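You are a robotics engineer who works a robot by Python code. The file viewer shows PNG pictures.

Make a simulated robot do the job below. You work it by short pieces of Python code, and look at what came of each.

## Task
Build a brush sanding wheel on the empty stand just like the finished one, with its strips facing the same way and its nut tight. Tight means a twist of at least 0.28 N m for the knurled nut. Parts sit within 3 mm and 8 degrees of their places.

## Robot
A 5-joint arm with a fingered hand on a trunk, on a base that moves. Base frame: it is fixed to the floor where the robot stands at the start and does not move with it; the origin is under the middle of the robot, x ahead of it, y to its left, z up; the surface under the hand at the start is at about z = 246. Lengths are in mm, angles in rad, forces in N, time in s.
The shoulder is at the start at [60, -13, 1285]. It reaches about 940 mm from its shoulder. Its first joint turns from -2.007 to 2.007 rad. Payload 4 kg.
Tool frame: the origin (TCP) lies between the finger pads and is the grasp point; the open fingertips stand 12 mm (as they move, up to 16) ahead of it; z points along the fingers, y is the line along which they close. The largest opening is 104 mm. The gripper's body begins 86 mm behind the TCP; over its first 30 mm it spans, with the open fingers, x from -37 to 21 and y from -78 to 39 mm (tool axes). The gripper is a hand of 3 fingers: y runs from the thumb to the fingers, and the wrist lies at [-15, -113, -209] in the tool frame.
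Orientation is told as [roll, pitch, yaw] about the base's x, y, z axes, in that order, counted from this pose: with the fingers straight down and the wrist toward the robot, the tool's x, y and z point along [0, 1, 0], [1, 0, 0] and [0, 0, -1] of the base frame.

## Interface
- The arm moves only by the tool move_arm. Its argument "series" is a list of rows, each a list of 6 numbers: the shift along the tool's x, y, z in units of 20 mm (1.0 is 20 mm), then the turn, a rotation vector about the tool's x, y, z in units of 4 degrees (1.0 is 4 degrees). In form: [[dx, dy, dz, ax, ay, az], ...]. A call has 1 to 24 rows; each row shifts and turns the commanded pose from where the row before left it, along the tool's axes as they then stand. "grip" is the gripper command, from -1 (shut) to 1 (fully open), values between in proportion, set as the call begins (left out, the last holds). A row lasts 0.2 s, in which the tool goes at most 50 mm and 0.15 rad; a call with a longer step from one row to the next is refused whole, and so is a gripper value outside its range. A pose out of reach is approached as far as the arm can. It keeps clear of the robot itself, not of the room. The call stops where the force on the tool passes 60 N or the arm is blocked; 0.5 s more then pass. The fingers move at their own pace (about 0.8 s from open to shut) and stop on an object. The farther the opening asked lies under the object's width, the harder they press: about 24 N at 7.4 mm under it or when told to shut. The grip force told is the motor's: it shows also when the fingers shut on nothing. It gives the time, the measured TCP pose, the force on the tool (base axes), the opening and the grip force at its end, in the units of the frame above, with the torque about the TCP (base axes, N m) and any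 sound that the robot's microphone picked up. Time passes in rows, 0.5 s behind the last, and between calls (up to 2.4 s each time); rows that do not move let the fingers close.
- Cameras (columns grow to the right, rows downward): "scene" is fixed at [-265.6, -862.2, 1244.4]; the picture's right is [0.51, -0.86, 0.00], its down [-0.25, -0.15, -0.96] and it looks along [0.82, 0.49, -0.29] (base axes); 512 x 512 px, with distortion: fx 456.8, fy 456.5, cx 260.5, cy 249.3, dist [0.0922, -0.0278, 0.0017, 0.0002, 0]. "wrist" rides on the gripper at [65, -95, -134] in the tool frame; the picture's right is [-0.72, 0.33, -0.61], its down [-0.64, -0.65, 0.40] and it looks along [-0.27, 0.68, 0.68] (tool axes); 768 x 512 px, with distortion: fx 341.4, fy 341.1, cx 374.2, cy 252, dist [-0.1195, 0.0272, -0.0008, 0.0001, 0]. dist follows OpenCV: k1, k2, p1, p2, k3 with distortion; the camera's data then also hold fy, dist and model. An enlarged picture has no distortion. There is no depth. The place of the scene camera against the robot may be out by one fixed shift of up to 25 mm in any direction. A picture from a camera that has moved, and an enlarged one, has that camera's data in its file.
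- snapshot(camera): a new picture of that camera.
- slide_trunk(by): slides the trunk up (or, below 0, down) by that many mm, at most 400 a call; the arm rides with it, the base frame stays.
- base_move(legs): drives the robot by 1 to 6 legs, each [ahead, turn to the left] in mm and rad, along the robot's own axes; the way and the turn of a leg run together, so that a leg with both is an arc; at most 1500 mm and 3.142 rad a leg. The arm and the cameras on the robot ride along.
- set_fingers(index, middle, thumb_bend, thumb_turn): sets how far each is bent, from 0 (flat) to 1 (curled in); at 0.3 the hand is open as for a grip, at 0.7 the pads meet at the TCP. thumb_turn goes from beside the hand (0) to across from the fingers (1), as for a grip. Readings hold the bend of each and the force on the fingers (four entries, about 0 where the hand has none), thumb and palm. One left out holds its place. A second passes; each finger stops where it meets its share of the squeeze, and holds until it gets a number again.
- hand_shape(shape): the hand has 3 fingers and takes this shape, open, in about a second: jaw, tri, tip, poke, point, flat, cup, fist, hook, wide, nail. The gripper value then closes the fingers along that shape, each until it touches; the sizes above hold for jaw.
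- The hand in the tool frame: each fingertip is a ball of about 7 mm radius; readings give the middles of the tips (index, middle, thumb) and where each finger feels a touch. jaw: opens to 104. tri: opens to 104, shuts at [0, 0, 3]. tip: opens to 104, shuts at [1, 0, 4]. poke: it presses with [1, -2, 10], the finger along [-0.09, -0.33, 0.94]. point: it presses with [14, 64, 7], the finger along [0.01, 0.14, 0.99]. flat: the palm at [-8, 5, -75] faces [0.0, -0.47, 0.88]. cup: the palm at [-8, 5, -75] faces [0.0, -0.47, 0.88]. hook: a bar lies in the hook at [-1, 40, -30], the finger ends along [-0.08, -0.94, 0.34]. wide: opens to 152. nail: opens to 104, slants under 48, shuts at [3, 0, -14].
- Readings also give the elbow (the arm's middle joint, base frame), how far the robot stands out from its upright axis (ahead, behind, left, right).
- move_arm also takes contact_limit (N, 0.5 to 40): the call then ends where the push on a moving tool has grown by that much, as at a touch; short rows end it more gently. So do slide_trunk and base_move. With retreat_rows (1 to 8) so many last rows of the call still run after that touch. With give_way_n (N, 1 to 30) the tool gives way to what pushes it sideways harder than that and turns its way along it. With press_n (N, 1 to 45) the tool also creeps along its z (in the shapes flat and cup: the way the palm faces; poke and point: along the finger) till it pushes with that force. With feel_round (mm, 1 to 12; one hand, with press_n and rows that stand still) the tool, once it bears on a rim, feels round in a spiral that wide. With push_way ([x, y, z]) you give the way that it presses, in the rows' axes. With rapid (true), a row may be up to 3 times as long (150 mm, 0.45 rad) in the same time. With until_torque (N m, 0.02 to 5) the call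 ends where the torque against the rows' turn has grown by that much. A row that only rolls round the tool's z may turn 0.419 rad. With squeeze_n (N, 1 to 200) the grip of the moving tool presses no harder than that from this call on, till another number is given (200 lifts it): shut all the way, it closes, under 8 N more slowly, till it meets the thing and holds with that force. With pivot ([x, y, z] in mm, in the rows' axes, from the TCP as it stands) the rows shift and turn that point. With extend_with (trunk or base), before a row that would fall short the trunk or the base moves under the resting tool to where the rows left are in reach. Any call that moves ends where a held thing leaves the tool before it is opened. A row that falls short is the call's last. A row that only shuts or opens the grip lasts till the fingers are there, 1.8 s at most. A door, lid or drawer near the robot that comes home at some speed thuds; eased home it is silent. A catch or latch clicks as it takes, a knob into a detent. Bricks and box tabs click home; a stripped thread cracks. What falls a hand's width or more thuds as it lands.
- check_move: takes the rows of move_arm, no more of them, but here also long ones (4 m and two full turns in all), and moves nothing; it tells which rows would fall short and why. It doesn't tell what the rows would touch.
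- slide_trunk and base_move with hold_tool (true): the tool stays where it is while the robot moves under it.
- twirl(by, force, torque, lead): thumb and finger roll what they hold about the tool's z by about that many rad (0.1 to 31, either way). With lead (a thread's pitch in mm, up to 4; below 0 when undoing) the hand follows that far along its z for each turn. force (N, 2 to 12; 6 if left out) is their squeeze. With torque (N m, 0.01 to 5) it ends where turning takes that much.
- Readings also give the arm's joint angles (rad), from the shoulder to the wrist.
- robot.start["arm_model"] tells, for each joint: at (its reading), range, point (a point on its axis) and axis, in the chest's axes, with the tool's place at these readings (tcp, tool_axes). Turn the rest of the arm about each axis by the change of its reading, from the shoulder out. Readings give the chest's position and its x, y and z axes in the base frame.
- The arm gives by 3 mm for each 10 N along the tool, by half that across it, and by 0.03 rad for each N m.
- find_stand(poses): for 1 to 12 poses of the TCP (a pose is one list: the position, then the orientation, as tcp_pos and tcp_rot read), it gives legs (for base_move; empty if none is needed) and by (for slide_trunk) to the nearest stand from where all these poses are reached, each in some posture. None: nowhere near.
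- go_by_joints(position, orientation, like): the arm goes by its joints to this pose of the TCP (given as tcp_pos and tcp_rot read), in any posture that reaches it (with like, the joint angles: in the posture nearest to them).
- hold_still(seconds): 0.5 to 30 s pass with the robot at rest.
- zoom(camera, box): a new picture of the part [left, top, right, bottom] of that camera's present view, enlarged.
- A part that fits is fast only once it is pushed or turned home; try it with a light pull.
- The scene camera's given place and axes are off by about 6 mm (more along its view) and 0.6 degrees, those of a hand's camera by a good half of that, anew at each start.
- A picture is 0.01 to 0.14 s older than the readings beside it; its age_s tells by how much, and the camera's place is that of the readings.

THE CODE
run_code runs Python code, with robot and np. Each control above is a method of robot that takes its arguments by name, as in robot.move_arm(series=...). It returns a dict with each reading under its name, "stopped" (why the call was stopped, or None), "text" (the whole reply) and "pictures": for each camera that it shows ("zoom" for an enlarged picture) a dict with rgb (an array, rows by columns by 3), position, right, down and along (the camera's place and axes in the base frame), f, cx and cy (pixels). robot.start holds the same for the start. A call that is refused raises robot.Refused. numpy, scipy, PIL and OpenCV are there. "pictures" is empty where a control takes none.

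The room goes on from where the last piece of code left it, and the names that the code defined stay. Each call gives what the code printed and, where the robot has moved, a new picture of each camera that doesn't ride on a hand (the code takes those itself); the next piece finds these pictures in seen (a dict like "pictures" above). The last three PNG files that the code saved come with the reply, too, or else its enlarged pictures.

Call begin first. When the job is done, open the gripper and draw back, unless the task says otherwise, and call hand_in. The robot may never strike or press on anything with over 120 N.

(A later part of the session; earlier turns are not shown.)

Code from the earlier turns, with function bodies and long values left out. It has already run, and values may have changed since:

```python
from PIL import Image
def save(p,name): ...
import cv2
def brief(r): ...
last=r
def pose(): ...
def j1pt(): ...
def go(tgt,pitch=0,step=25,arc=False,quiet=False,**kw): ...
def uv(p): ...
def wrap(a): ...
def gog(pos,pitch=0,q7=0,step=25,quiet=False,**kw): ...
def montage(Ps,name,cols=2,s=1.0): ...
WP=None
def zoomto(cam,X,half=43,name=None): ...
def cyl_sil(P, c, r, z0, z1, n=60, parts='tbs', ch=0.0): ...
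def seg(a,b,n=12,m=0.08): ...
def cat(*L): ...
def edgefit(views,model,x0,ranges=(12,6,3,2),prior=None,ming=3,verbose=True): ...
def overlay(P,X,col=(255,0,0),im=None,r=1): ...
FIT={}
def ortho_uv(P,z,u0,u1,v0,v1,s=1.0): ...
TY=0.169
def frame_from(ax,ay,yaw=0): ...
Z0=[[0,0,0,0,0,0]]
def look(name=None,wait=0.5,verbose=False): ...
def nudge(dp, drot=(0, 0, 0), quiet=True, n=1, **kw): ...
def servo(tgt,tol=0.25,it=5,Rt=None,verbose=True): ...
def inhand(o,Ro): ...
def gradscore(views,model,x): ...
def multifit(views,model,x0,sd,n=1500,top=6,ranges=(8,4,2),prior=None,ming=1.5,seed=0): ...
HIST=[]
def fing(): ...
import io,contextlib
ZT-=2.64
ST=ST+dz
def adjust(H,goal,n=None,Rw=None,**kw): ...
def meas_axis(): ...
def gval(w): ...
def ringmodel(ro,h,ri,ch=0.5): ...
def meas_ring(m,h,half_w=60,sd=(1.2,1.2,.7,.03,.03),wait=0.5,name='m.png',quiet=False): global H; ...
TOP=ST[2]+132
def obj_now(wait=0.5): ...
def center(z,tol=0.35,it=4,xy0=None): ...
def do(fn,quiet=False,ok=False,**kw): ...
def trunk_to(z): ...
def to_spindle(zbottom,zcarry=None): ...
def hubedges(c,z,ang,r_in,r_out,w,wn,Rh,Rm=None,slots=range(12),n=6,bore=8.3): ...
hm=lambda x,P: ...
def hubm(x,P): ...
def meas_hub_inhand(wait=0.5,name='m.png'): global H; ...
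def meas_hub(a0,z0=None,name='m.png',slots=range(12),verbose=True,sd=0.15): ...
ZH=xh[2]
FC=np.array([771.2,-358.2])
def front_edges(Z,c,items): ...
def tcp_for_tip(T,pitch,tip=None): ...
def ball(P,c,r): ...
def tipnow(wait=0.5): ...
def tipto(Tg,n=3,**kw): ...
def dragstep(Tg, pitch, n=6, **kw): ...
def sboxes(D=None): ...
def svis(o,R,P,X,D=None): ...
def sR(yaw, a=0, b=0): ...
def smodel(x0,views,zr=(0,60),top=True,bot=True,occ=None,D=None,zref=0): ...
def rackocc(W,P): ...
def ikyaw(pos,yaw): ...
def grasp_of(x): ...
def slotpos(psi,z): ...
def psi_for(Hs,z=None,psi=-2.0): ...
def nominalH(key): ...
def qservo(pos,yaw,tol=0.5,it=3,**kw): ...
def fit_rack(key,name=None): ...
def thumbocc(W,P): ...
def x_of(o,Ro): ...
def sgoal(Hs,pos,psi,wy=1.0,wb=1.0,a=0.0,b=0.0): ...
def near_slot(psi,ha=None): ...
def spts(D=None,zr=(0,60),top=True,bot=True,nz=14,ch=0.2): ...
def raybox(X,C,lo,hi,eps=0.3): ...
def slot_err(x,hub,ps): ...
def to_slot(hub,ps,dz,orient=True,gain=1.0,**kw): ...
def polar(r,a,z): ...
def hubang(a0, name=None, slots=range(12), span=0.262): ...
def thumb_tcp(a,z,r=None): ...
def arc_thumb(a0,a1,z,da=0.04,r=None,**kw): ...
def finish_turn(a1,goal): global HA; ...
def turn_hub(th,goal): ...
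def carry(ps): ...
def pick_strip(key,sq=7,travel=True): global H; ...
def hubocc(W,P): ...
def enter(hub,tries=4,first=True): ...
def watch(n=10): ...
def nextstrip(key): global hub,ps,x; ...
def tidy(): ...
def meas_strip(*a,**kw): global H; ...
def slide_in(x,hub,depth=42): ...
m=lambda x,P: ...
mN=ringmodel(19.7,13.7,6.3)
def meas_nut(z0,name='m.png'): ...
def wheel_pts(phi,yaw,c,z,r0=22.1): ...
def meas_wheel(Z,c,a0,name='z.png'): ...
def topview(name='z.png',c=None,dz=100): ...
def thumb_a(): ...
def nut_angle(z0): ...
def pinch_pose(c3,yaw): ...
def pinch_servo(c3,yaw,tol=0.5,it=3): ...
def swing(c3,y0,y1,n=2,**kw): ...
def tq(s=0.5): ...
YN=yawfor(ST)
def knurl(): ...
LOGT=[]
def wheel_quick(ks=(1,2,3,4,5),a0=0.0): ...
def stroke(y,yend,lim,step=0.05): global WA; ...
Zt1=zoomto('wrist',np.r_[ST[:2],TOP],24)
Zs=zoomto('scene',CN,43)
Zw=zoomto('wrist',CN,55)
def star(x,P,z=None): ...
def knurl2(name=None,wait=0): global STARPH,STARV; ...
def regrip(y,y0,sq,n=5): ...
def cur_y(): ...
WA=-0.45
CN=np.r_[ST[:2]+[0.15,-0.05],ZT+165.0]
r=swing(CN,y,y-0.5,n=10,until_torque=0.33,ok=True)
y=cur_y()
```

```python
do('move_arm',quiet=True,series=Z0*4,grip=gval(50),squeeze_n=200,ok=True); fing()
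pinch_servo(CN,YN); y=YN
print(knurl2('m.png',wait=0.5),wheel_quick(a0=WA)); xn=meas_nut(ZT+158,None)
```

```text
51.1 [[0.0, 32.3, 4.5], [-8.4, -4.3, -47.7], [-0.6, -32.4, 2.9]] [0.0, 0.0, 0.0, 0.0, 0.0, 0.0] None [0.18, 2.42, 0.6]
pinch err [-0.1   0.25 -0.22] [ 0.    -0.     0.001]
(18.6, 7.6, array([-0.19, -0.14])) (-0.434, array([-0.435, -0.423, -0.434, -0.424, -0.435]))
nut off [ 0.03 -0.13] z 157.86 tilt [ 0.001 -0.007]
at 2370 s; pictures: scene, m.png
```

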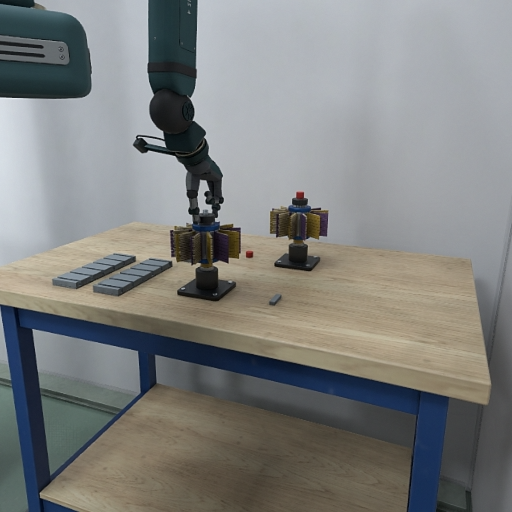

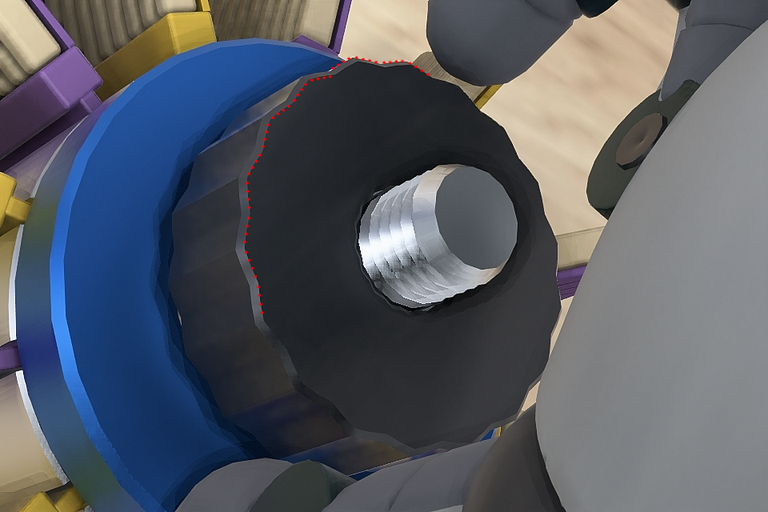

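```python
nudge([0,0,45],n=6); do('hand_shape',quiet=True,shape='tri'); do('move_arm',quiet=True,series=Z0*2,grip=gval(52))
PC=np.array([0.0,0.2,3.6])
pinch_servo(CN+[0,0,22],YN+0.17,tol=0.8); nudge([0,0,-22],n=8,contact_limit=3); y=YN+0.17; pinch_servo(CN,y); WA=-0.434
print(knurl2())
def stroke(y,yend,lim,step=0.04,n=2):
    global WA
    while y>yend+1e-3:
        r=swing(CN,y,y-step,n=n,ok=True); y-=step; Ms=[last['moment'][2]]+[tq()[2]]; M=np.mean(Ms); k=knurl2(); WA=wheel_quick(a0=WA,ks=(2,3,4))[0]; LOGT.append((y,M,k))
        tx=[t[0] for t in last['fingertips']]
        print(round(y-YN,2),round(cur_y()-YN,2),'Mz',np.round(Ms,2),'knurl',k[:2],'wheel',WA,'F',last['mean force'],'tips x',tx,np.round(last['finger forces'],1)[[0,1,4]],r['stopped'] or '')
        if M>lim or np.linalg.norm(last['mean force'])>15 or r['stopped'] or abs(tx[2])>6: break
    return y,M
do('move_arm',quiet=True,series=Z0*6,grip=-1,squeeze_n=200); fing()
y,M=stroke(y,YN-0.19,0.43)
Zs=zoomto('scene',CN,43); Zw=zoomto('wrist',CN,55); montage([Zw,Zs],'m.png')
```

```text
pinch err [-0.48  0.26 -0.25] [ 0.002  0.    -0.001]
pinch err [-0.16  0.09  0.42] [ 0.002  0.    -0.001]
(18.5, 7.1, array([-0.15, -0.14]))
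    29.9 [[8.5, 21.0, 3.9], [-9.2, 20.9, 4.5], [-0.1, -26.1, 3.3]] [9.4, 8.4, 0.0, 0.0, 17.8, 0.0] [[8.2, 17.6, 4.0], [-7.6, 17.0, 4.2], [0.3, -21.7, 3.8]] [0.49, 0.06, 0.0]
0.13 0.13 Mz [0.06 0.04] knurl (17.6, 6.2) wheel -0.446 F [1.01, -0.21, 0.36] tips x [8.5, -9.2, -0.1] [ 8.9  7.8 15.2] 
0.09 0.09 Mz [0.14 0.11] knurl (15.9, 6.6) wheel -0.482 F [1.03, -0.04, 0.02] tips x [8.5, -9.2, -0.1] [11.6 10.5 20.8] 
0.05 0.05 Mz [0.16 0.19] knurl (15.3, 7.0) wheel -0.486 F [1.24, -0.14, 0.37] tips x [7.8, -9.2, -1.7] [12.7 11.6 21.6] 
0.01 0.02 Mz [0.27 0.26] knurl (14.7, 7.2) wheel -0.492 F [3.16, -0.7, -0.45] tips x [9.6, -9.5, -0.7] [13.  11.9 20.7] 
-0.03 -0.02 Mz [0.34 0.31] knurl (13.8, 6.7) wheel -0.49 F [2.92, -2.09, 0.09] tips x [9.6, -9.5, -0.9] [13.1 12.6 21.8] 
-0.07 -0.06 Mz [0.39 0.34] knurl (12.7, 7.4) wheel -0.505 F [2.07, -3.48, 0.2] tips x [9.2, -9.5, -1.4] [12.8 12.6 21.7] 
-0.11 -0.1 Mz [0.32 0.3 ] knurl (12.0, 6.8) wheel -0.526 F [2.51, 1.86, 0.42] tips x [9.2, -9.5, 5.3] [12.2 12.3 18.9] 
-0.15 -0.14 Mz [0.29 0.26] knurl (11.5, 7.4) wheel -0.536 F [2.29, 2.98, 0.37] tips x [9.2, -9.5, 2.6] [11.9 13.7 20.4] 
-0.19 -0.18 Mz [0.25 0.22] knurl (10.6, 5.0) wheel -0.55 F [2.56, 3.98, 0.55] tips x [9.2, -9.5, 2.7] [12.5 14.5 21.2]
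at 2396 s; pictures: scene, m.png
```

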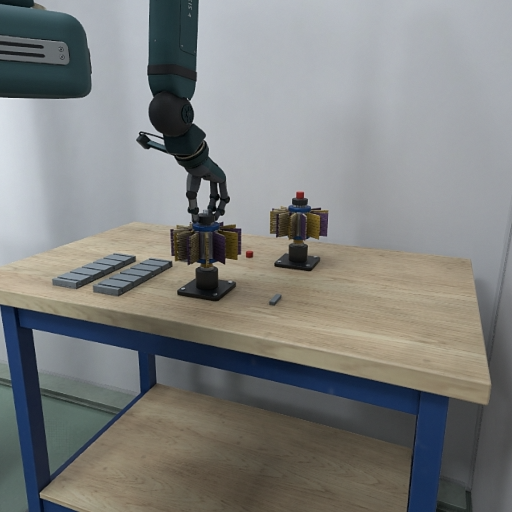

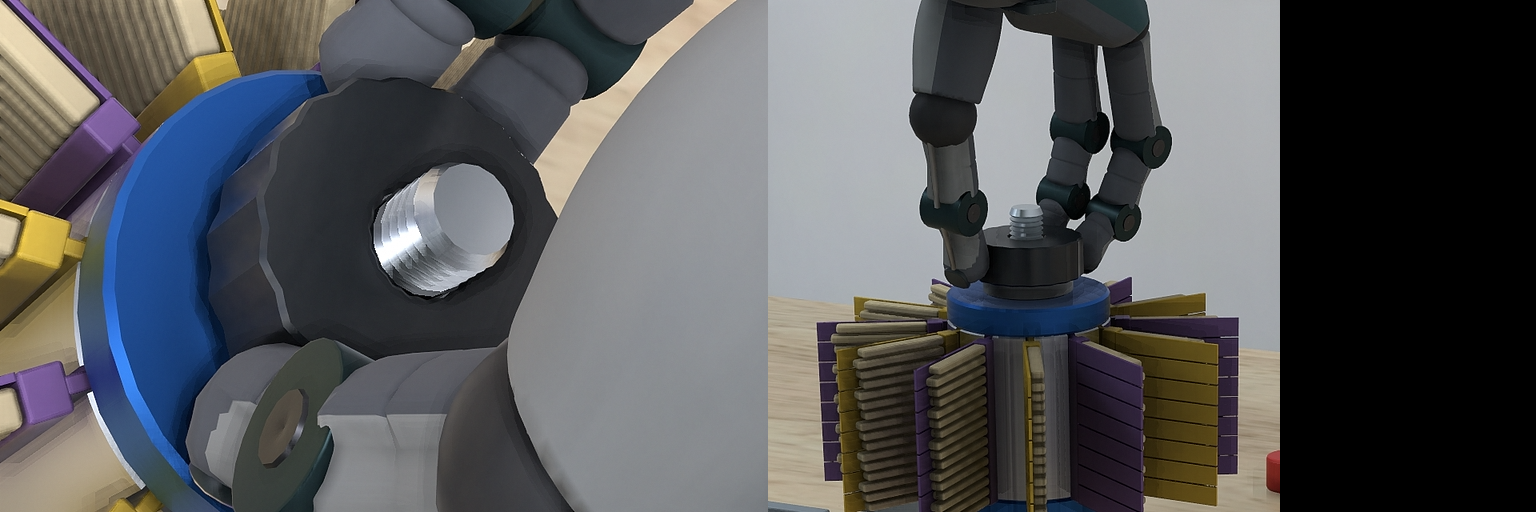

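```python
for k in range(2):
    do('move_arm',quiet=True,series=Z0*4,grip=gval(48),squeeze_n=200,ok=True)
    swing(CN,y,YN+0.17,n=9,contact_limit=4); y=YN+0.17; pinch_servo(CN,y,tol=0.6); print('free',tq(),knurl2(),wheel_quick(a0=WA,ks=(2,3,4))[0])
    do('move_arm',quiet=True,series=Z0*8,grip=-1,squeeze_n=200); fing()
    y,M=stroke(y,YN-0.19,0.45,step=0.06,n=2)
do('move_arm',quiet=True,series=Z0*4,grip=gval(48),squeeze_n=200,ok=True)
pinch_servo(CN,YN,tol=0.8); y=YN; print('free',tq(),knurl2('m.png'),wheel_quick(a0=WA,ks=(2,3,4))[0]); xn=meas_nut(ZT+158,None)
```

```text
pinch err [ 0.42  0.26 -0.09] [ 0.003 -0.003 -0.005]
free [-0.01, 0.0, -0.02] (11.8, 7.7, array([-0.05,  0.01])) -0.536
    30.9 [[9.1, 23.4, 4.5], [-10.3, 22.2, 4.3], [0.3, -22.9, 2.0]] [11.2, 9.3, 0.1, 0.1, 21.8, 0.0] [[7.9, 18.9, 3.9], [-6.8, 19.5, 1.4], [0.3, -19.7, 3.5]] [0.33, -0.11, -0.08]
0.11 0.12 Mz [0.06 0.15] knurl (11.4, 6.8) wheel -0.545 F [-1.39, -0.18, -0.52] tips x [7.8, -9.6, -0.4] [11.8 10.5 23.4] 
0.05 0.07 Mz [0.24 0.26] knurl (10.3, 7.2) wheel -0.57 F [-0.75, 0.14, -0.1] tips x [7.8, -9.6, -0.9] [12.1 10.9 23.3] 
-0.01 0.01 Mz [0.41 0.42] knurl (8.3, 7.3) wheel -0.596 F [0.58, 0.24, 0.16] tips x [7.8, -9.6, -0.9] [14.1 11.2 23.8] 
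-0.07 -0.06 Mz [0.43 0.4 ] knurl (7.3, 7.4) wheel -0.603 F [0.39, 1.76, 0.26] tips x [7.8, -9.1, 1.5] [13.3 11.8 21.4] 
-0.13 -0.11 Mz [0.45 0.37] knurl (5.8, 6.9) wheel -0.63 F [1.87, 2.23, -0.01] tips x [9.8, -8.7, 1.7] [12.7 12.4 21.2] 
-0.19 -0.18 Mz [0.42 0.41] knurl (3.7, 5.9) wheel -0.64 F [0.15, 3.58, -0.67] tips x [9.8, -8.7, 0.9] [13.1 12.1 22.4] 
pinch err [ 0.08 -0.16 -0.14] [-0.003  0.003  0.002]
free [0.01, -0.03, -0.01] (4.0, 7.9, array([-0.01, -0.03])) -0.63
    29.1 [[8.8, 21.9, 3.6], [-8.8, 21.9, 4.9], [0.0, -24.3, 3.2]] [10.5, 10.0, 0.0, 0.0, 22.2, 0.1] [[8.7, 17.6, 3.2], [-8.1, 17.8, 3.7], [0.8, -20.0, 2.7]] [0.17, 0.11, 0.08]
0.11 0.11 Mz [0.11 0.08] knurl (4.0, 6.9) wheel -0.636 F [-1.48, 1.46, 0.03] tips x [10.1, -8.8, -1.0] [10.1 10.5 23.2] 
0.05 0.06 Mz [0.22 0.26] knurl (3.1, 7.3) wheel -0.653 F [0.27, 1.24, -0.08] tips x [9.5, -9.1, -2.0] [11.6 12.3 23.9] 
-0.01 -0.0 Mz [0.37 0.34] knurl (1.0, 7.4) wheel -0.659 F [-0.58, -0.46, -0.47] tips x [9.5, -9.1, -2.0] [12.7 10.4 22.6] 
-0.07 -0.07 Mz [0.5  0.42] knurl (18.0, 7.6) wheel -0.698 F [-0.27, 0.25, -0.46] tips x [8.3, -9.1, -0.1] [14.5 10.9 23.9] 
pinch err [ 0.71 -0.08 -0.24] [-0.001  0.005 -0.001]
free [0.0, -0.03, -0.01] (18.4, 7.8, array([-0.07,  0.03])) -0.687
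nut off [0.38 0.12] z 157.83 tilt [-0.007 -0.01 ]
at 2438 s; pictures: scene, m.png
```

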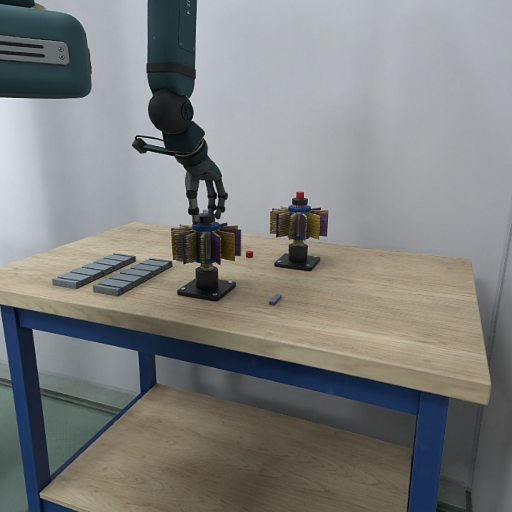

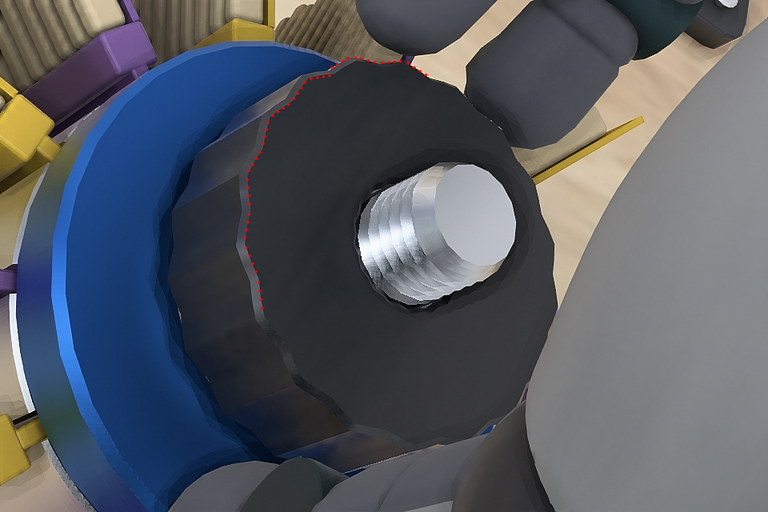

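```python
nudge([0,0,45],n=6); do('move_arm',quiet=True,series=Z0*3,grip=1); THB=np.array([0.1,-59.6,1.3])
WA=-0.687; th=TY+5*np.pi/6+WA; a=th+0.26
gog(thumb_tcp(a,ZH+50),0,0,step=12,quiet=True); gog(thumb_tcp(a,ZH+14),0,0,step=10,quiet=True)
servo(thumb_tcp(a,ZH+12),tol=0.6,it=3,verbose=False)
nudge([0,0,-20],n=8,contact_limit=2); a=thumb_a(); print(a,th)
for i in range(4):
    r=arc_thumb(a,a-0.08,ZH-8,da=0.02,contact_limit=8,ok=True); f0=last['contact_force']; a=thumb_a()
    print(round(a,3),f0,last['mean force'],last['finger forces'][4],r['stopped'])
    if r['stopped']: break
save(WP,'w.png'); Zs=zoomto('scene',np.r_[ST[:2],ZH],43); save(Zs,'m.png')
```

```text
2.344758287631779 2.099993877991494
2.274 [0.6, -0.3, 0.6] [0.27, -0.19, -0.19] 0.0 None
2.202 [-0.9, -1.0, 0.5] [-1.59, -1.16, 0.45] 2.1 None
2.117 [-4.0, -3.1, 1.5] [-2.53, -1.81, 0.71] 1.6 None
2.068 [-4.6, -4.1, 0.4] [-4.6, -3.09, -1.17] 5.2 None
at 2461 s; pictures: scene, w.png, m.png
```

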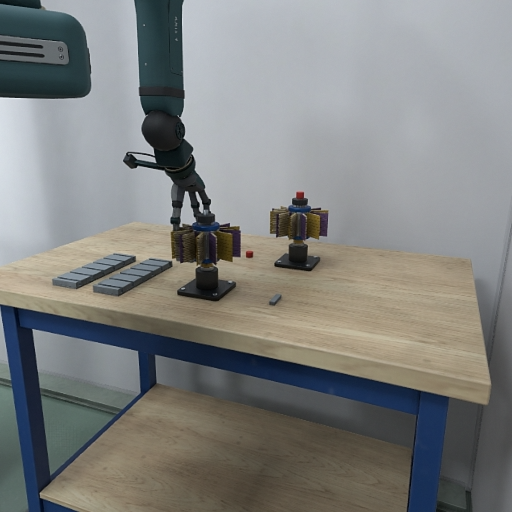

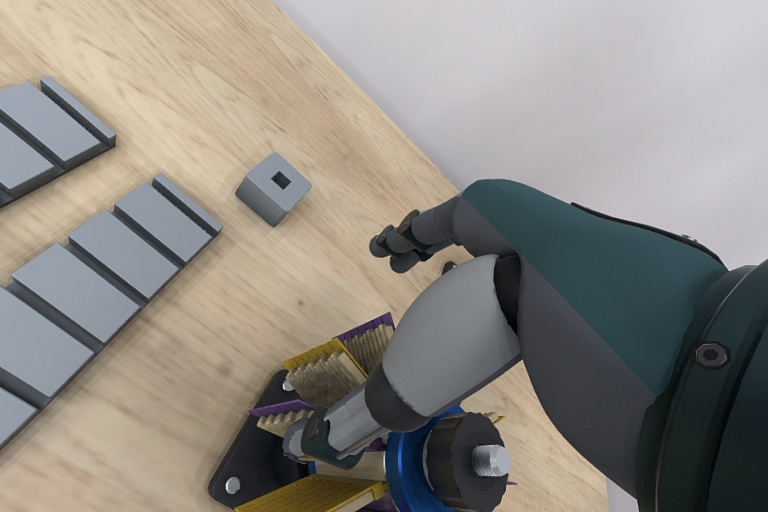

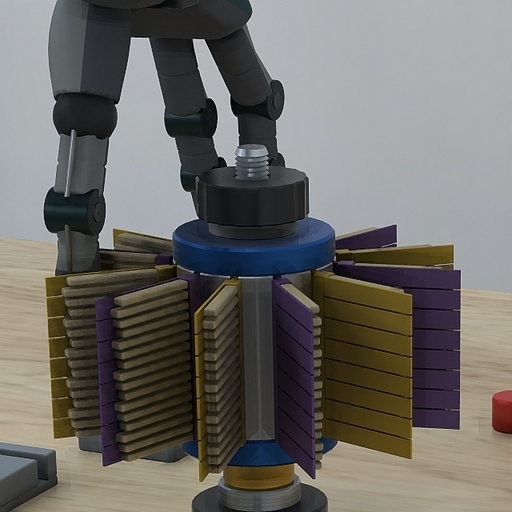

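```python
def wheel_scene(a0,span=0.3):
    Z=zoomto('scene',np.r_[ST[:2],ZH-20],43); C=Z['position']; ac=np.arctan2(C[1]-ST[1],C[0]-ST[0])
    ks=[k for k in range(12) if np.cos(TY+a0+k*np.pi/6-ac)>0.2]
    def m(x,P):
        L=[]
        for k in ks:
            a=TY+x[0]+k*np.pi/6; R=sR(a); o=np.r_[ST[:2]+22.1*np.array([np.cos(a),np.sin(a)]),ZH-60]
            L.append(seg(o+R@[53.2,-2.4,3],o+R@[53.2,-2.4,57],20)); L.append(seg(o+R@[15,-2.8,0],o+R@[53,-2.8,0],10)); L.append(seg(o+R@[15,-2.8,59.3],o+R@[53,-2.8,59.3],10))
        return cat(*L)
    As=a0+np.arange(-span,span,0.004); sc=[gradscore([Z],m,[a]) for a in As]
    return round(float(As[int(np.argmax(sc))]),3),round(max(sc),1)
print(wheel_scene(-0.75,0.2)); fing(); print(tq(2.0),last['mean force'],wheel_scene(-0.75,0.2))
```

```text
(-0.794, np.float64(7.5))
    92.6 [[7.9, 57.5, 3.1], [-8.8, 59.7, 3.7], [1.6, -59.8, 0.8]] [0.0, 0.1, 0.0, 0.0, 5.2, 0.1] [None, None, [3.1, -53.2, -2.2]] [-4.6, -3.09, -1.17]
[0.0, -0.04, -0.09] [-5.55, 0.48, -0.36] (-0.794, np.float64(7.5))
at 2466 s; pictures: scene, 3519_zoom.png, 3521_zoom.png
```

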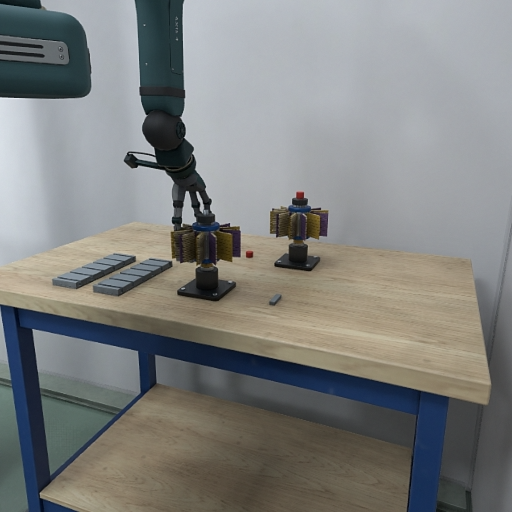

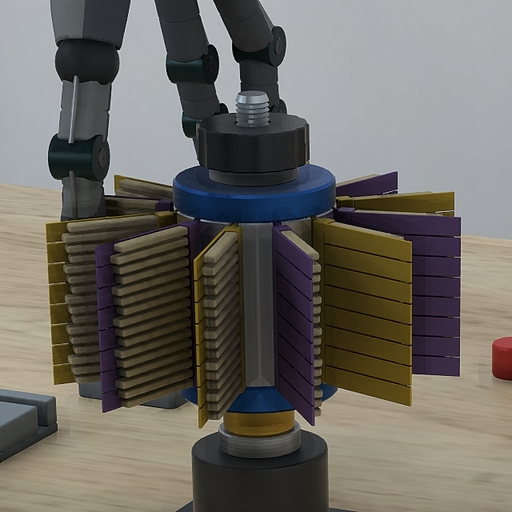

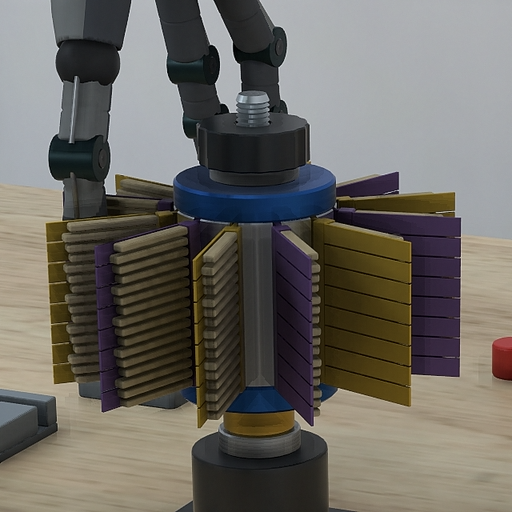

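```python
WA=-0.794; a=thumb_a()
for i in range(8):
    e=-np.pi/3-WA
    if e>-0.012: break
    s=max(e*0.9,-0.06)
    r=arc_thumb(a,a+s,ZH-8,da=0.015,contact_limit=5,ok=True); a=thumb_a(); WA=wheel_scene(WA+s*0.7,0.08)[0]
    print(round(a,3),'wheel',WA,last['mean force'],last['finger forces'][4],last['fingertips'][2],r['stopped'])
    if np.linalg.norm(last['mean force'])>9: break
Zs=zoomto('scene',np.r_[ST[:2],ZH],43); save(Zs,'m.png')
```

```text
2.023 wheel -0.828 [-5.01, -3.69, 0.19] 6.5 [-0.2, -59.6, -0.1] None
1.961 wheel -0.882 [-6.61, -4.29, -0.44] 7.2 [0.8, -59.7, 0.5] None
1.911 wheel -0.924 [-6.9, -3.96, 0.54] 7.5 [0.9, -60.1, 0.0] None
1.873 wheel -0.95 [-8.43, -3.55, -0.37] 8.8 [0.9, -60.1, 0.0] None
at 2487 s; pictures: scene, m.png
```

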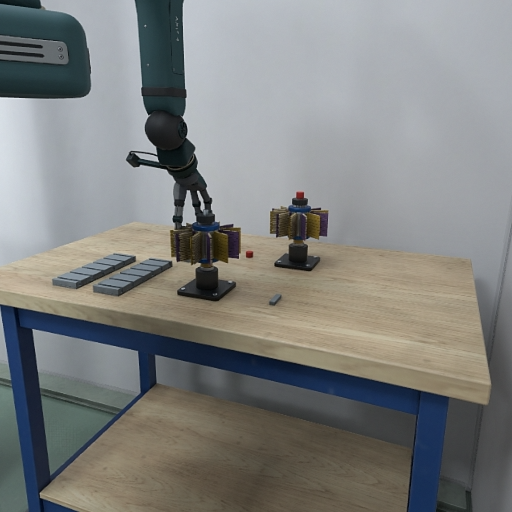

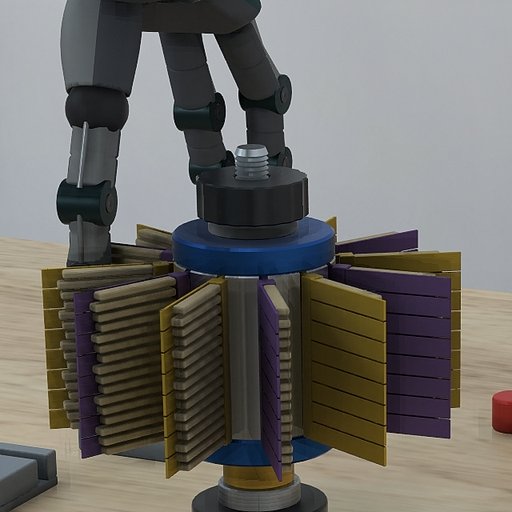

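```python
arc_thumb(a,a+0.13,ZH-8,da=0.03); print(tq(),last['mean force']); nudge([0,0,30],n=5); nudge([0,0,35],n=3)
go(np.r_[ST[:2],ZH+62],quiet=True); go(np.r_[ST[:2],ZH+40],quiet=True,step=8)
print(knurl2('m.png',wait=0.5),wheel_scene(-0.95,0.1),wheel_quick(a0=-0.95)); xn=meas_nut(ZT+158,None)
Zt2=zoomto('wrist',np.r_[ST[:2],TOP],24); u_,v_=uv(ST); montage([ortho_uv(Z,TOP,u_-10,u_+10,v_-10,v_+10,s=20) for Z in (Zt1,Zt2)],'za.png')
print([h for h in HIST[-400:] if 'sound' in h[1] or 'heard' in h[1]][-3:])
```

```text
[0.02, 0.0, -0.07] [-3.35, 1.05, 0.11]
(10.9, 7.1, array([-0.08,  0.04])) (-0.934, np.float64(7.2)) (-0.931, array([-0.931, -0.919, -0.939, -0.925, -0.989]))
nut off [ 0.22 -0.06] z 157.84 tilt [ 0.001 -0.009]
[]
at 2496 s; pictures: scene, m.png, za.png
```

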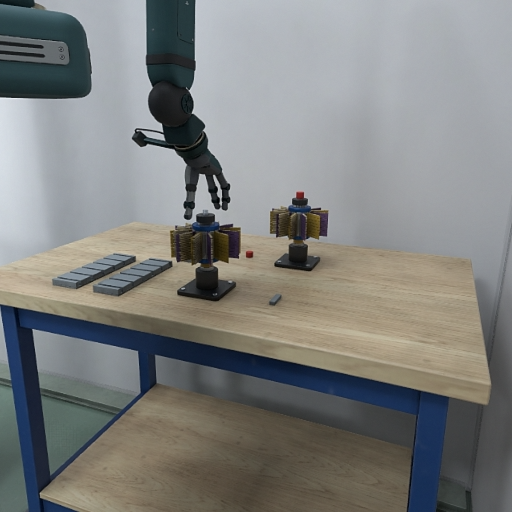

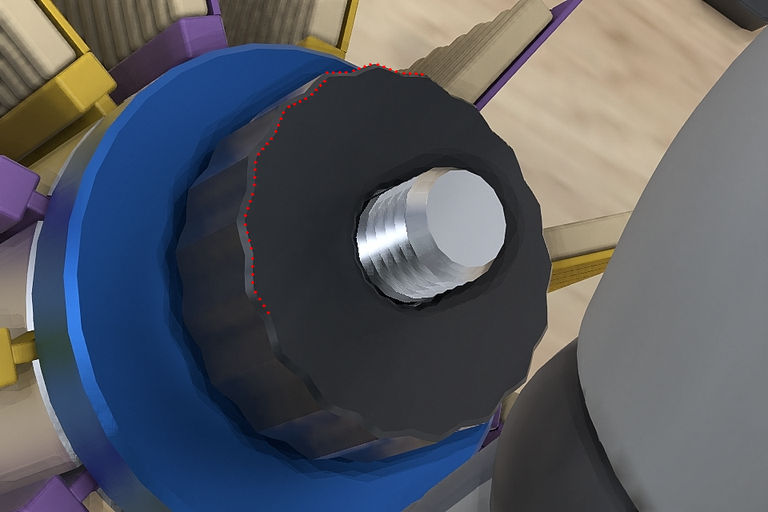

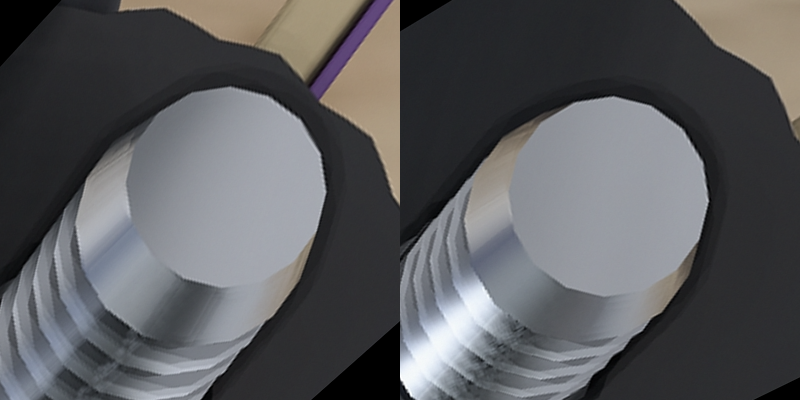

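```python
nudge([0,0,22],n=3)
WA=-0.933; th=TY+5*np.pi/6+WA; a=th+0.24
gog(thumb_tcp(a,ZH+55),0,0,step=12,quiet=True); gog(thumb_tcp(a,ZH+14),0,0,step=10,quiet=True)
servo(thumb_tcp(a,ZH+12),tol=0.6,it=3,verbose=False)
nudge([0,0,-21],n=8,contact_limit=2); a=thumb_a(); ac=a; print(a,th)
arc_thumb(ac,ac-0.2,ZH-8,da=0.025); ac-=0.2
for i in range(9):
    a=thumb_a(); WA=wheel_scene(WA-0.02,0.07)[0]
    print(round(a,3),round(ac,3),'wheel',WA,last['mean force'],last['finger forces'][4],last['fingertips'][2])
    e=-np.pi/3-0.012-WA
    if e>-0.008 or np.linalg.norm(last['mean force'])>11: break
    s=max(e*1.1,-0.05); arc_thumb(ac,ac+s,ZH-8,da=0.015); ac+=s
arc_thumb(ac,TY+5*np.pi/6+WA+0.2,ZH-8,da=0.03); print(tq(),last['mean force']); nudge([0,0,30],n=5); nudge([0,0,45],n=3)
Zt=topview('za.png'); o=meas_wheel(Zt,ST,TY,None)
```

```text
2.097721385130452 1.8539938779914944
1.914 1.898 wheel -0.947 [-3.13, -1.31, 0.55] 4.0 [-0.1, -60.0, 1.0]
1.885 1.848 wheel -0.953 [-6.2, -1.51, -1.4] 6.4 [-0.3, -59.9, 1.3]
1.84 1.798 wheel -0.987 [-6.81, -2.19, -0.92] 7.2 [-0.3, -59.9, 1.3]
1.795 1.748 wheel -1.021 [-7.49, -2.91, -1.06] 8.0 [-0.3, -59.9, 1.3]
1.759 1.706 wheel -1.059 [-7.51, -2.42, -0.78] 8.4 [1.2, -59.8, 1.5]
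[-0.02, -0.01, 0.0] [-0.1, 0.24, 0.45]
slot [-0.003 -0.031 -0.023 -0.03  -0.015 -0.031 -0.022 -0.013 -0.011 -0.003 -0.003 -0.019] 
yaw  [ 0.001 -0.001  0.014 -0.09   0.011 -0.008  0.002 -0.    -0.002 -0.003 -0.003 -0.001] 
sc [7.6 7.9 7.9 7.9 8.  8.  7.9 7.9 7.8 7.8 7.6 7. ]
median slot -0.017 yaw -0.001
at 2534 s; pictures: scene, za.png
```

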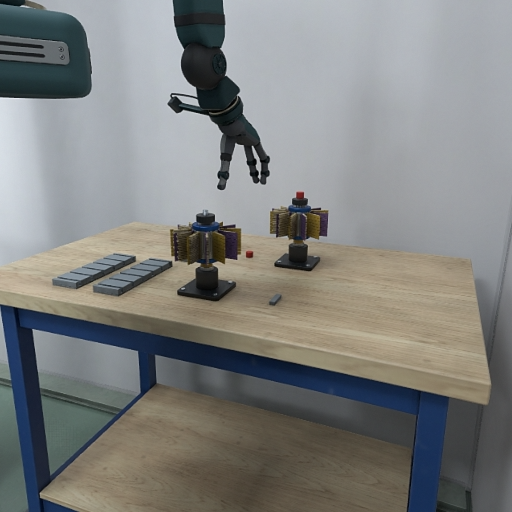

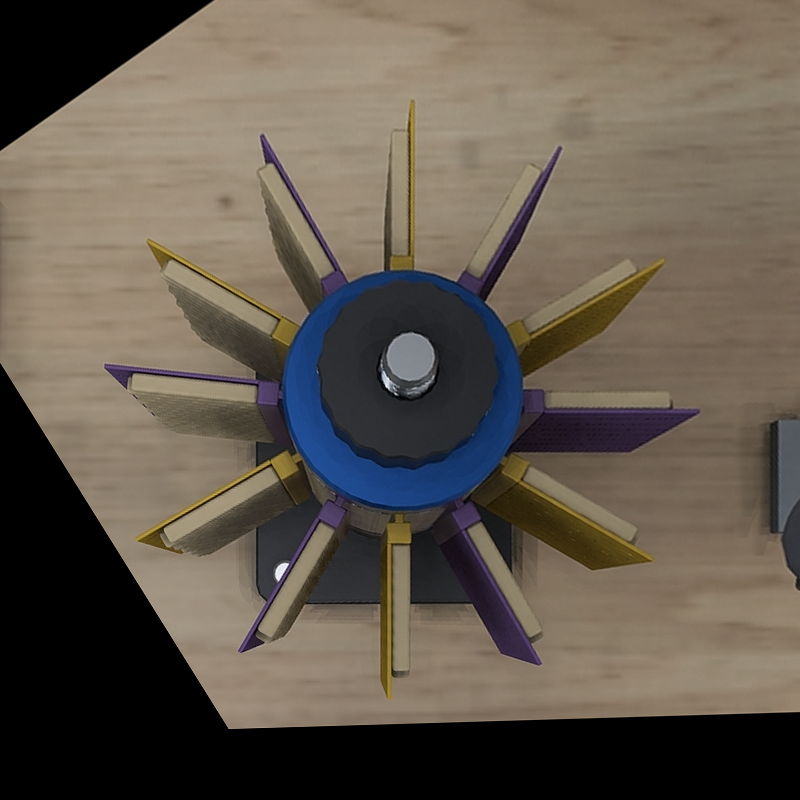

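```python
c=FIT['cap']; dv=c[:2]-j1pt()[:2]; dv/=np.linalg.norm(dv)
go(np.r_[c[:2]-70*dv+[0,10],ZH+100],quiet=True); look('w.png')
Zw=zoomto('wrist',np.r_[FC[:2],ZT+172],60); Zs=zoomto('scene',np.r_[FC[:2],ZT+172],43)
mc=lambda x,P:cyl_sil(P,x[:2],x[2],x[3],x[4])
with contextlib.redirect_stdout(io.StringIO()): xc=multifit([Zw,Zs],mc,[*FC[:2],9.8,ZT+175,ZT+190],(.5,.5,.1,1.5,1.),n=800)
print('finished cap',xc[:3],xc[3:]-ZT)
with contextlib.redirect_stdout(io.StringIO()): xf=multifit([Zw,Zs],lambda x,P:mN(np.r_[x,0,0],P),[*FC[:2],ZT+158],(.5,.5,1.),n=800)
print('finished nut',xf[:2],xf[2]-ZT)
montage([overlay(Zw,np.vstack([mc(xc,Zw)[0],mN(np.r_[xf,0,0],Zw)[0]]),r=.6),cv2.resize(overlay(Zs,mc(xc,Zs)[0],r=.4)[170:340,170:340],(512,512),interpolation=cv2.INTER_CUBIC)],'za.png')
Zw=zoomto('wrist',np.r_[c[:2],ZT+7],30); Zs=zoomto('scene',np.r_[c[:2],ZT+7],43); montage([Zw,Zs],'zb.png')
```

```text
finished cap [ 769.98  -358.434    9.754] [175.322 189.613]
finished nut [ 770.735 -358.04 ] 158.4363487689809
at 2536 s; pictures: scene, w.png, za.png, zb.png
```

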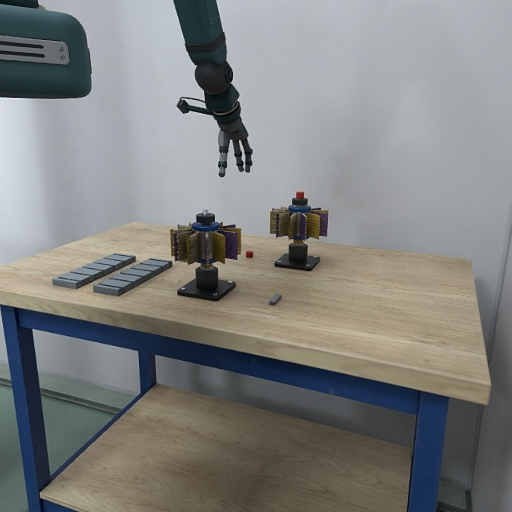

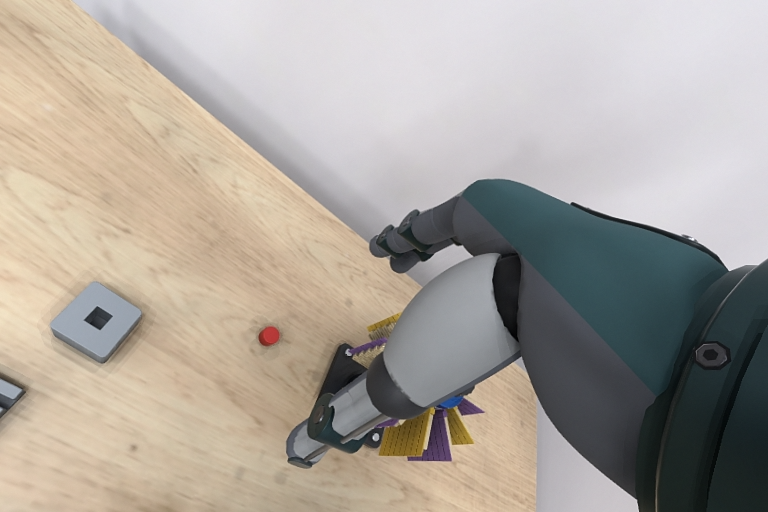

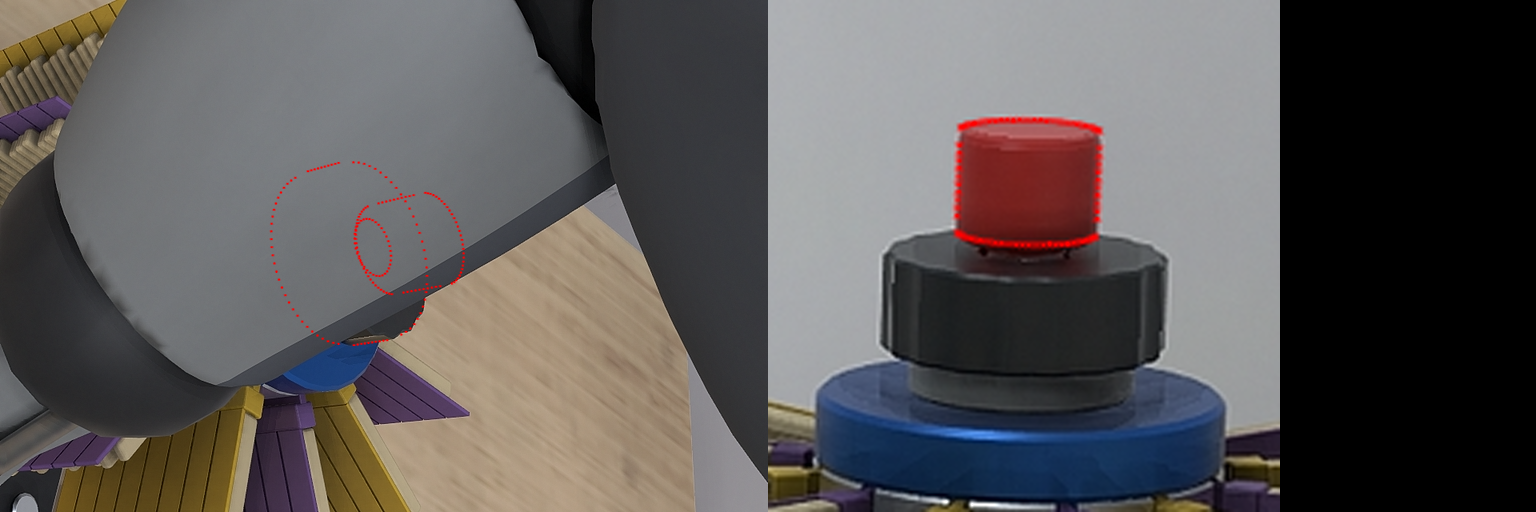

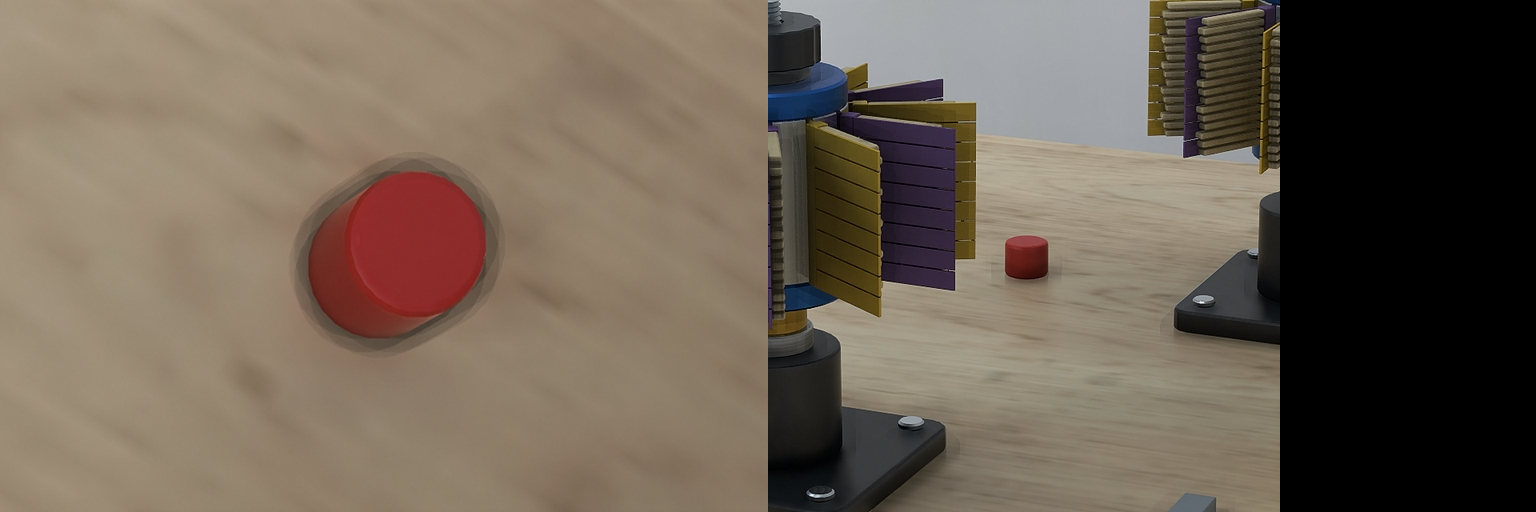

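```python
do('hand_shape',quiet=True,shape='tip'); do('move_arm',quiet=True,series=Z0*2,grip=gval(34))
c=FIT['cap'][:2]; g=tcp_for_tip(np.r_[c,ZT+9.5],0,np.array([0.1,-0.6,3.6]))
go(np.r_[g[:2],pose()[0][2]],quiet=True); trunk_to(1340)
go(g+[0,0,40],quiet=True,step=12,contact_limit=4); look()
mC=ringmodel(9.75,15.0,0,ch=0.8)
Zw=zoomto('wrist',np.r_[c,ZT+7],35); Zs=zoomto('scene',np.r_[c,ZT+7],43)
xc0=multifit([Zs,Zw],lambda x,P:mC(np.r_[x,ZT,0,0],P),c,(.7,.7),n=200); c=xc0
g=tcp_for_tip(np.r_[c,ZT+9.5],0,np.array([0.1,-0.6,3.6]))
go(g+[0,0,16],quiet=True,step=10,contact_limit=4); servo(g+[0,0,9],tol=0.4,it=4,verbose=False)
r=nudge([0,0,-9],n=6,contact_limit=2,ok=True); p,R=look(); print(p-g)
do('move_arm',quiet=True,series=Z0*8,grip=-1,squeeze_n=5); fing()
p,R=look(wait=0); H=(R.T@(np.r_[c,ZT]-p),R.T)
nudge([0,0,15],n=4); x=meas_ring(mC,15,35,sd=(1,1,1,.05,.05)); fing()
```

```text
fit [ 750.208 -221.154] n 126 med px 0.5
[ 0.304 -0.595  0.136]
    15.7 [[0.0, 15.1, 3.8], [-9.2, -1.8, -57.1], [-0.6, -14.6, 3.0]] [5.3, 0.0, 0.1, 0.0, 5.3, 0.0] [[-0.2, 10.4, 3.3], None, [0.3, -9.8, 2.9]] [-0.13, -0.09, -0.08]
H [ 0.886  1.436 12.332] off axis [259.617  53.103] z-ZT 15.7 tilt [ 0.027 -0.066] score 9.1 185
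    15.8 [[0.0, 15.1, 3.8], [-9.2, -1.8, -57.1], [-0.6, -14.6, 3.0]] [5.4, 0.0, 0.0, 0.0, 5.3, 0.1] [[0.4, 9.9, 4.3], None, [-0.4, -10.3, 2.9]] [0.44, -0.29, -0.4]
at 2556 s; pictures: scene, m.png
```

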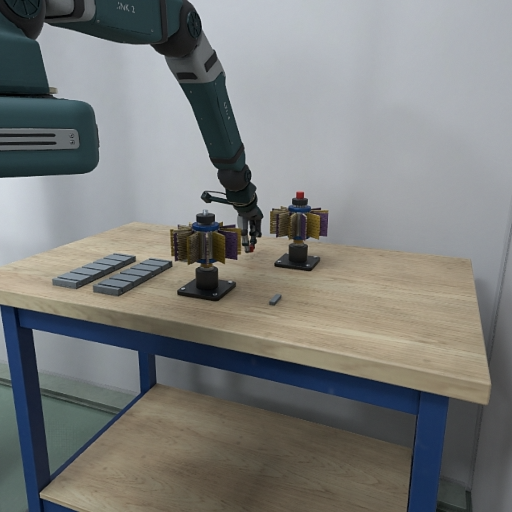

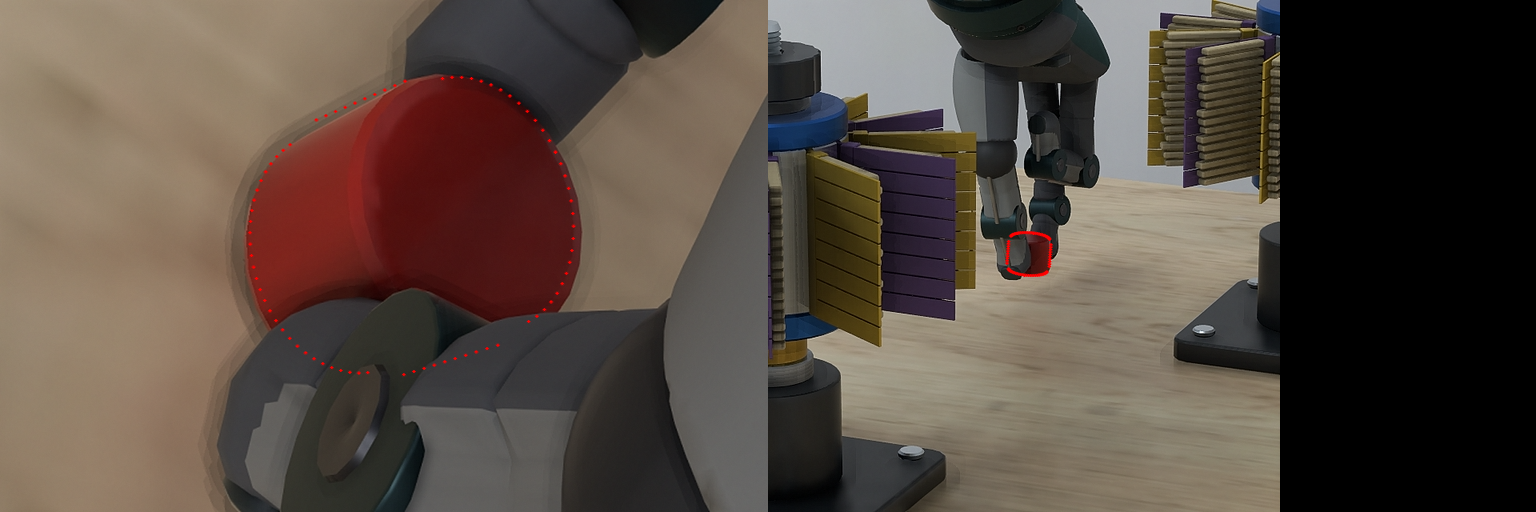

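```python
def red(Z):
    im=np.asarray(Z['rgb']).astype(np.float32); s=(im[...,0]-im[...,1])/(im[...,0]+im[...,1]+8); s=np.clip((s-0.15)/0.25,0,1)*120
    Q={k:v for k,v in Z.items() if k not in('G','rgb')}; Q['rgb']=np.repeat(s[...,None],3,-1).astype(np.uint8); return Q
def capm(o,R,P,r,h,ch):
    # silhouette of a cylinder with rounded rims
    C=R.T@(P['position']-o); ac=np.arctan2(C[1],C[0]); L=[]; el=np.arctan2(C[2]-h/2,np.hypot(C[0],C[1]))
    for z,sg,t in ((h,1,ac+np.pi+np.linspace(-1.45,1.45,30)),(0,-1,ac+np.linspace(-1.45,1.45,30))):
        cs=np.abs(np.cos(t-ac)); b=np.arctan2(cs*np.cos(el),np.sin(el)); rr=r-ch+ch*np.cos(b); zz=z-sg*ch+sg*ch*np.sin(b)
        L.append((np.stack([rr*np.cos(t),rr*np.sin(t),zz],1),np.stack([-np.sin(t),np.cos(t),0*t],1)))
    d=np.arccos(r/np.hypot(C[0],C[1]))
    for s in(-1,1): L.append(seg([r*np.cos(ac+s*d),r*np.sin(ac+s*d),0],[r*np.cos(ac+s*d),r*np.sin(ac+s*d),h],14,0.12))
    X,t=cat(*L); return X@R.T+o,t@R.T
Vr=[red(Zw),red(Zs)]
xd=edgefit(Vr,lambda x,P:capm(np.r_[x[:2],ZT],np.eye(3),P,x[2],x[3],1.0),[*c,9.9,15.5],ranges=(5,3,2)); CR,CH=xd[2:]
def meas_cap(name='m.png',wait=0.5,sd=(.8,.8,.6,.04,.04)):
    global H
    p,R=look(wait=wait); o=p+R@H[0]; Ro=R@H[1]
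    Zs=zoomto('scene',o+[0,0,7],43); Zw=zoomto('wrist',o+[0,0,7],35); Vr=[red(Zw),red(Zs)]
    ft=np.array(last['fingertips']); th=[p+R@(ft[2]+[0,-0.35*s,-s]) for s in np.arange(-3,30,2)]; vis={}
    for P in Vr:
        X=capm(o,Ro,P,CR,CH,1.0)[0]; d=X-P['position']; d/=np.linalg.norm(d,axis=1)[:,None]; v=np.ones(len(X),bool)
        for k,b in enumerate(th): v&=np.linalg.norm(np.cross(d,b-P['position']),axis=1)>(8.5 if k<7 else 10.5)
        vis[id(P)]=v
    def m(x,P):
        X,t=capm(x[:3],frame_from(x[3],x[4]),P,CR,CH,1.0); v=vis[id(P)]; return X[v],t[v]
    with contextlib.redirect_stdout(io.StringIO()): x=multifit(Vr,m,[*o,Ro[0,2],Ro[1,2]],sd,n=600,top=5,ranges=(6,3,2),prior=[3,3,3,.1,.1])
    H=inhand(x[:3],frame_from(x[3],x[4]))
    print('H',H[0].round(2),'off axis',(x[:2]-ST[:2]).round(2),'z-ZT',round(x[2]-ZT,2),'tilt',x[3:5].round(3),'score',round(gradscore(Vr,m,x),1))
    if name: montage([overlay(Z,m(x,P)[0],col=(0,255,0),r=.8) for Z,P in zip((Zw,Zs),Vr)],name)
    return x
H=(np.array([0.3,0,12.6]),pose()[1].T); x=meas_cap(); x=meas_cap()
```

```text
fit [ 749.771 -221.673    9.678   15.665] n 156 med px 0.3
H [ 0.19  1.03 12.31] off axis [259.25  52.38] z-ZT 15.68 tilt [-0.017  0.011] score 16.0
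H [ 0.19  1.04 12.31] off axis [259.28  52.4 ] z-ZT 15.66 tilt [-0.016  0.01 ] score 16.0
at 2557 s; pictures: scene, m.png
```

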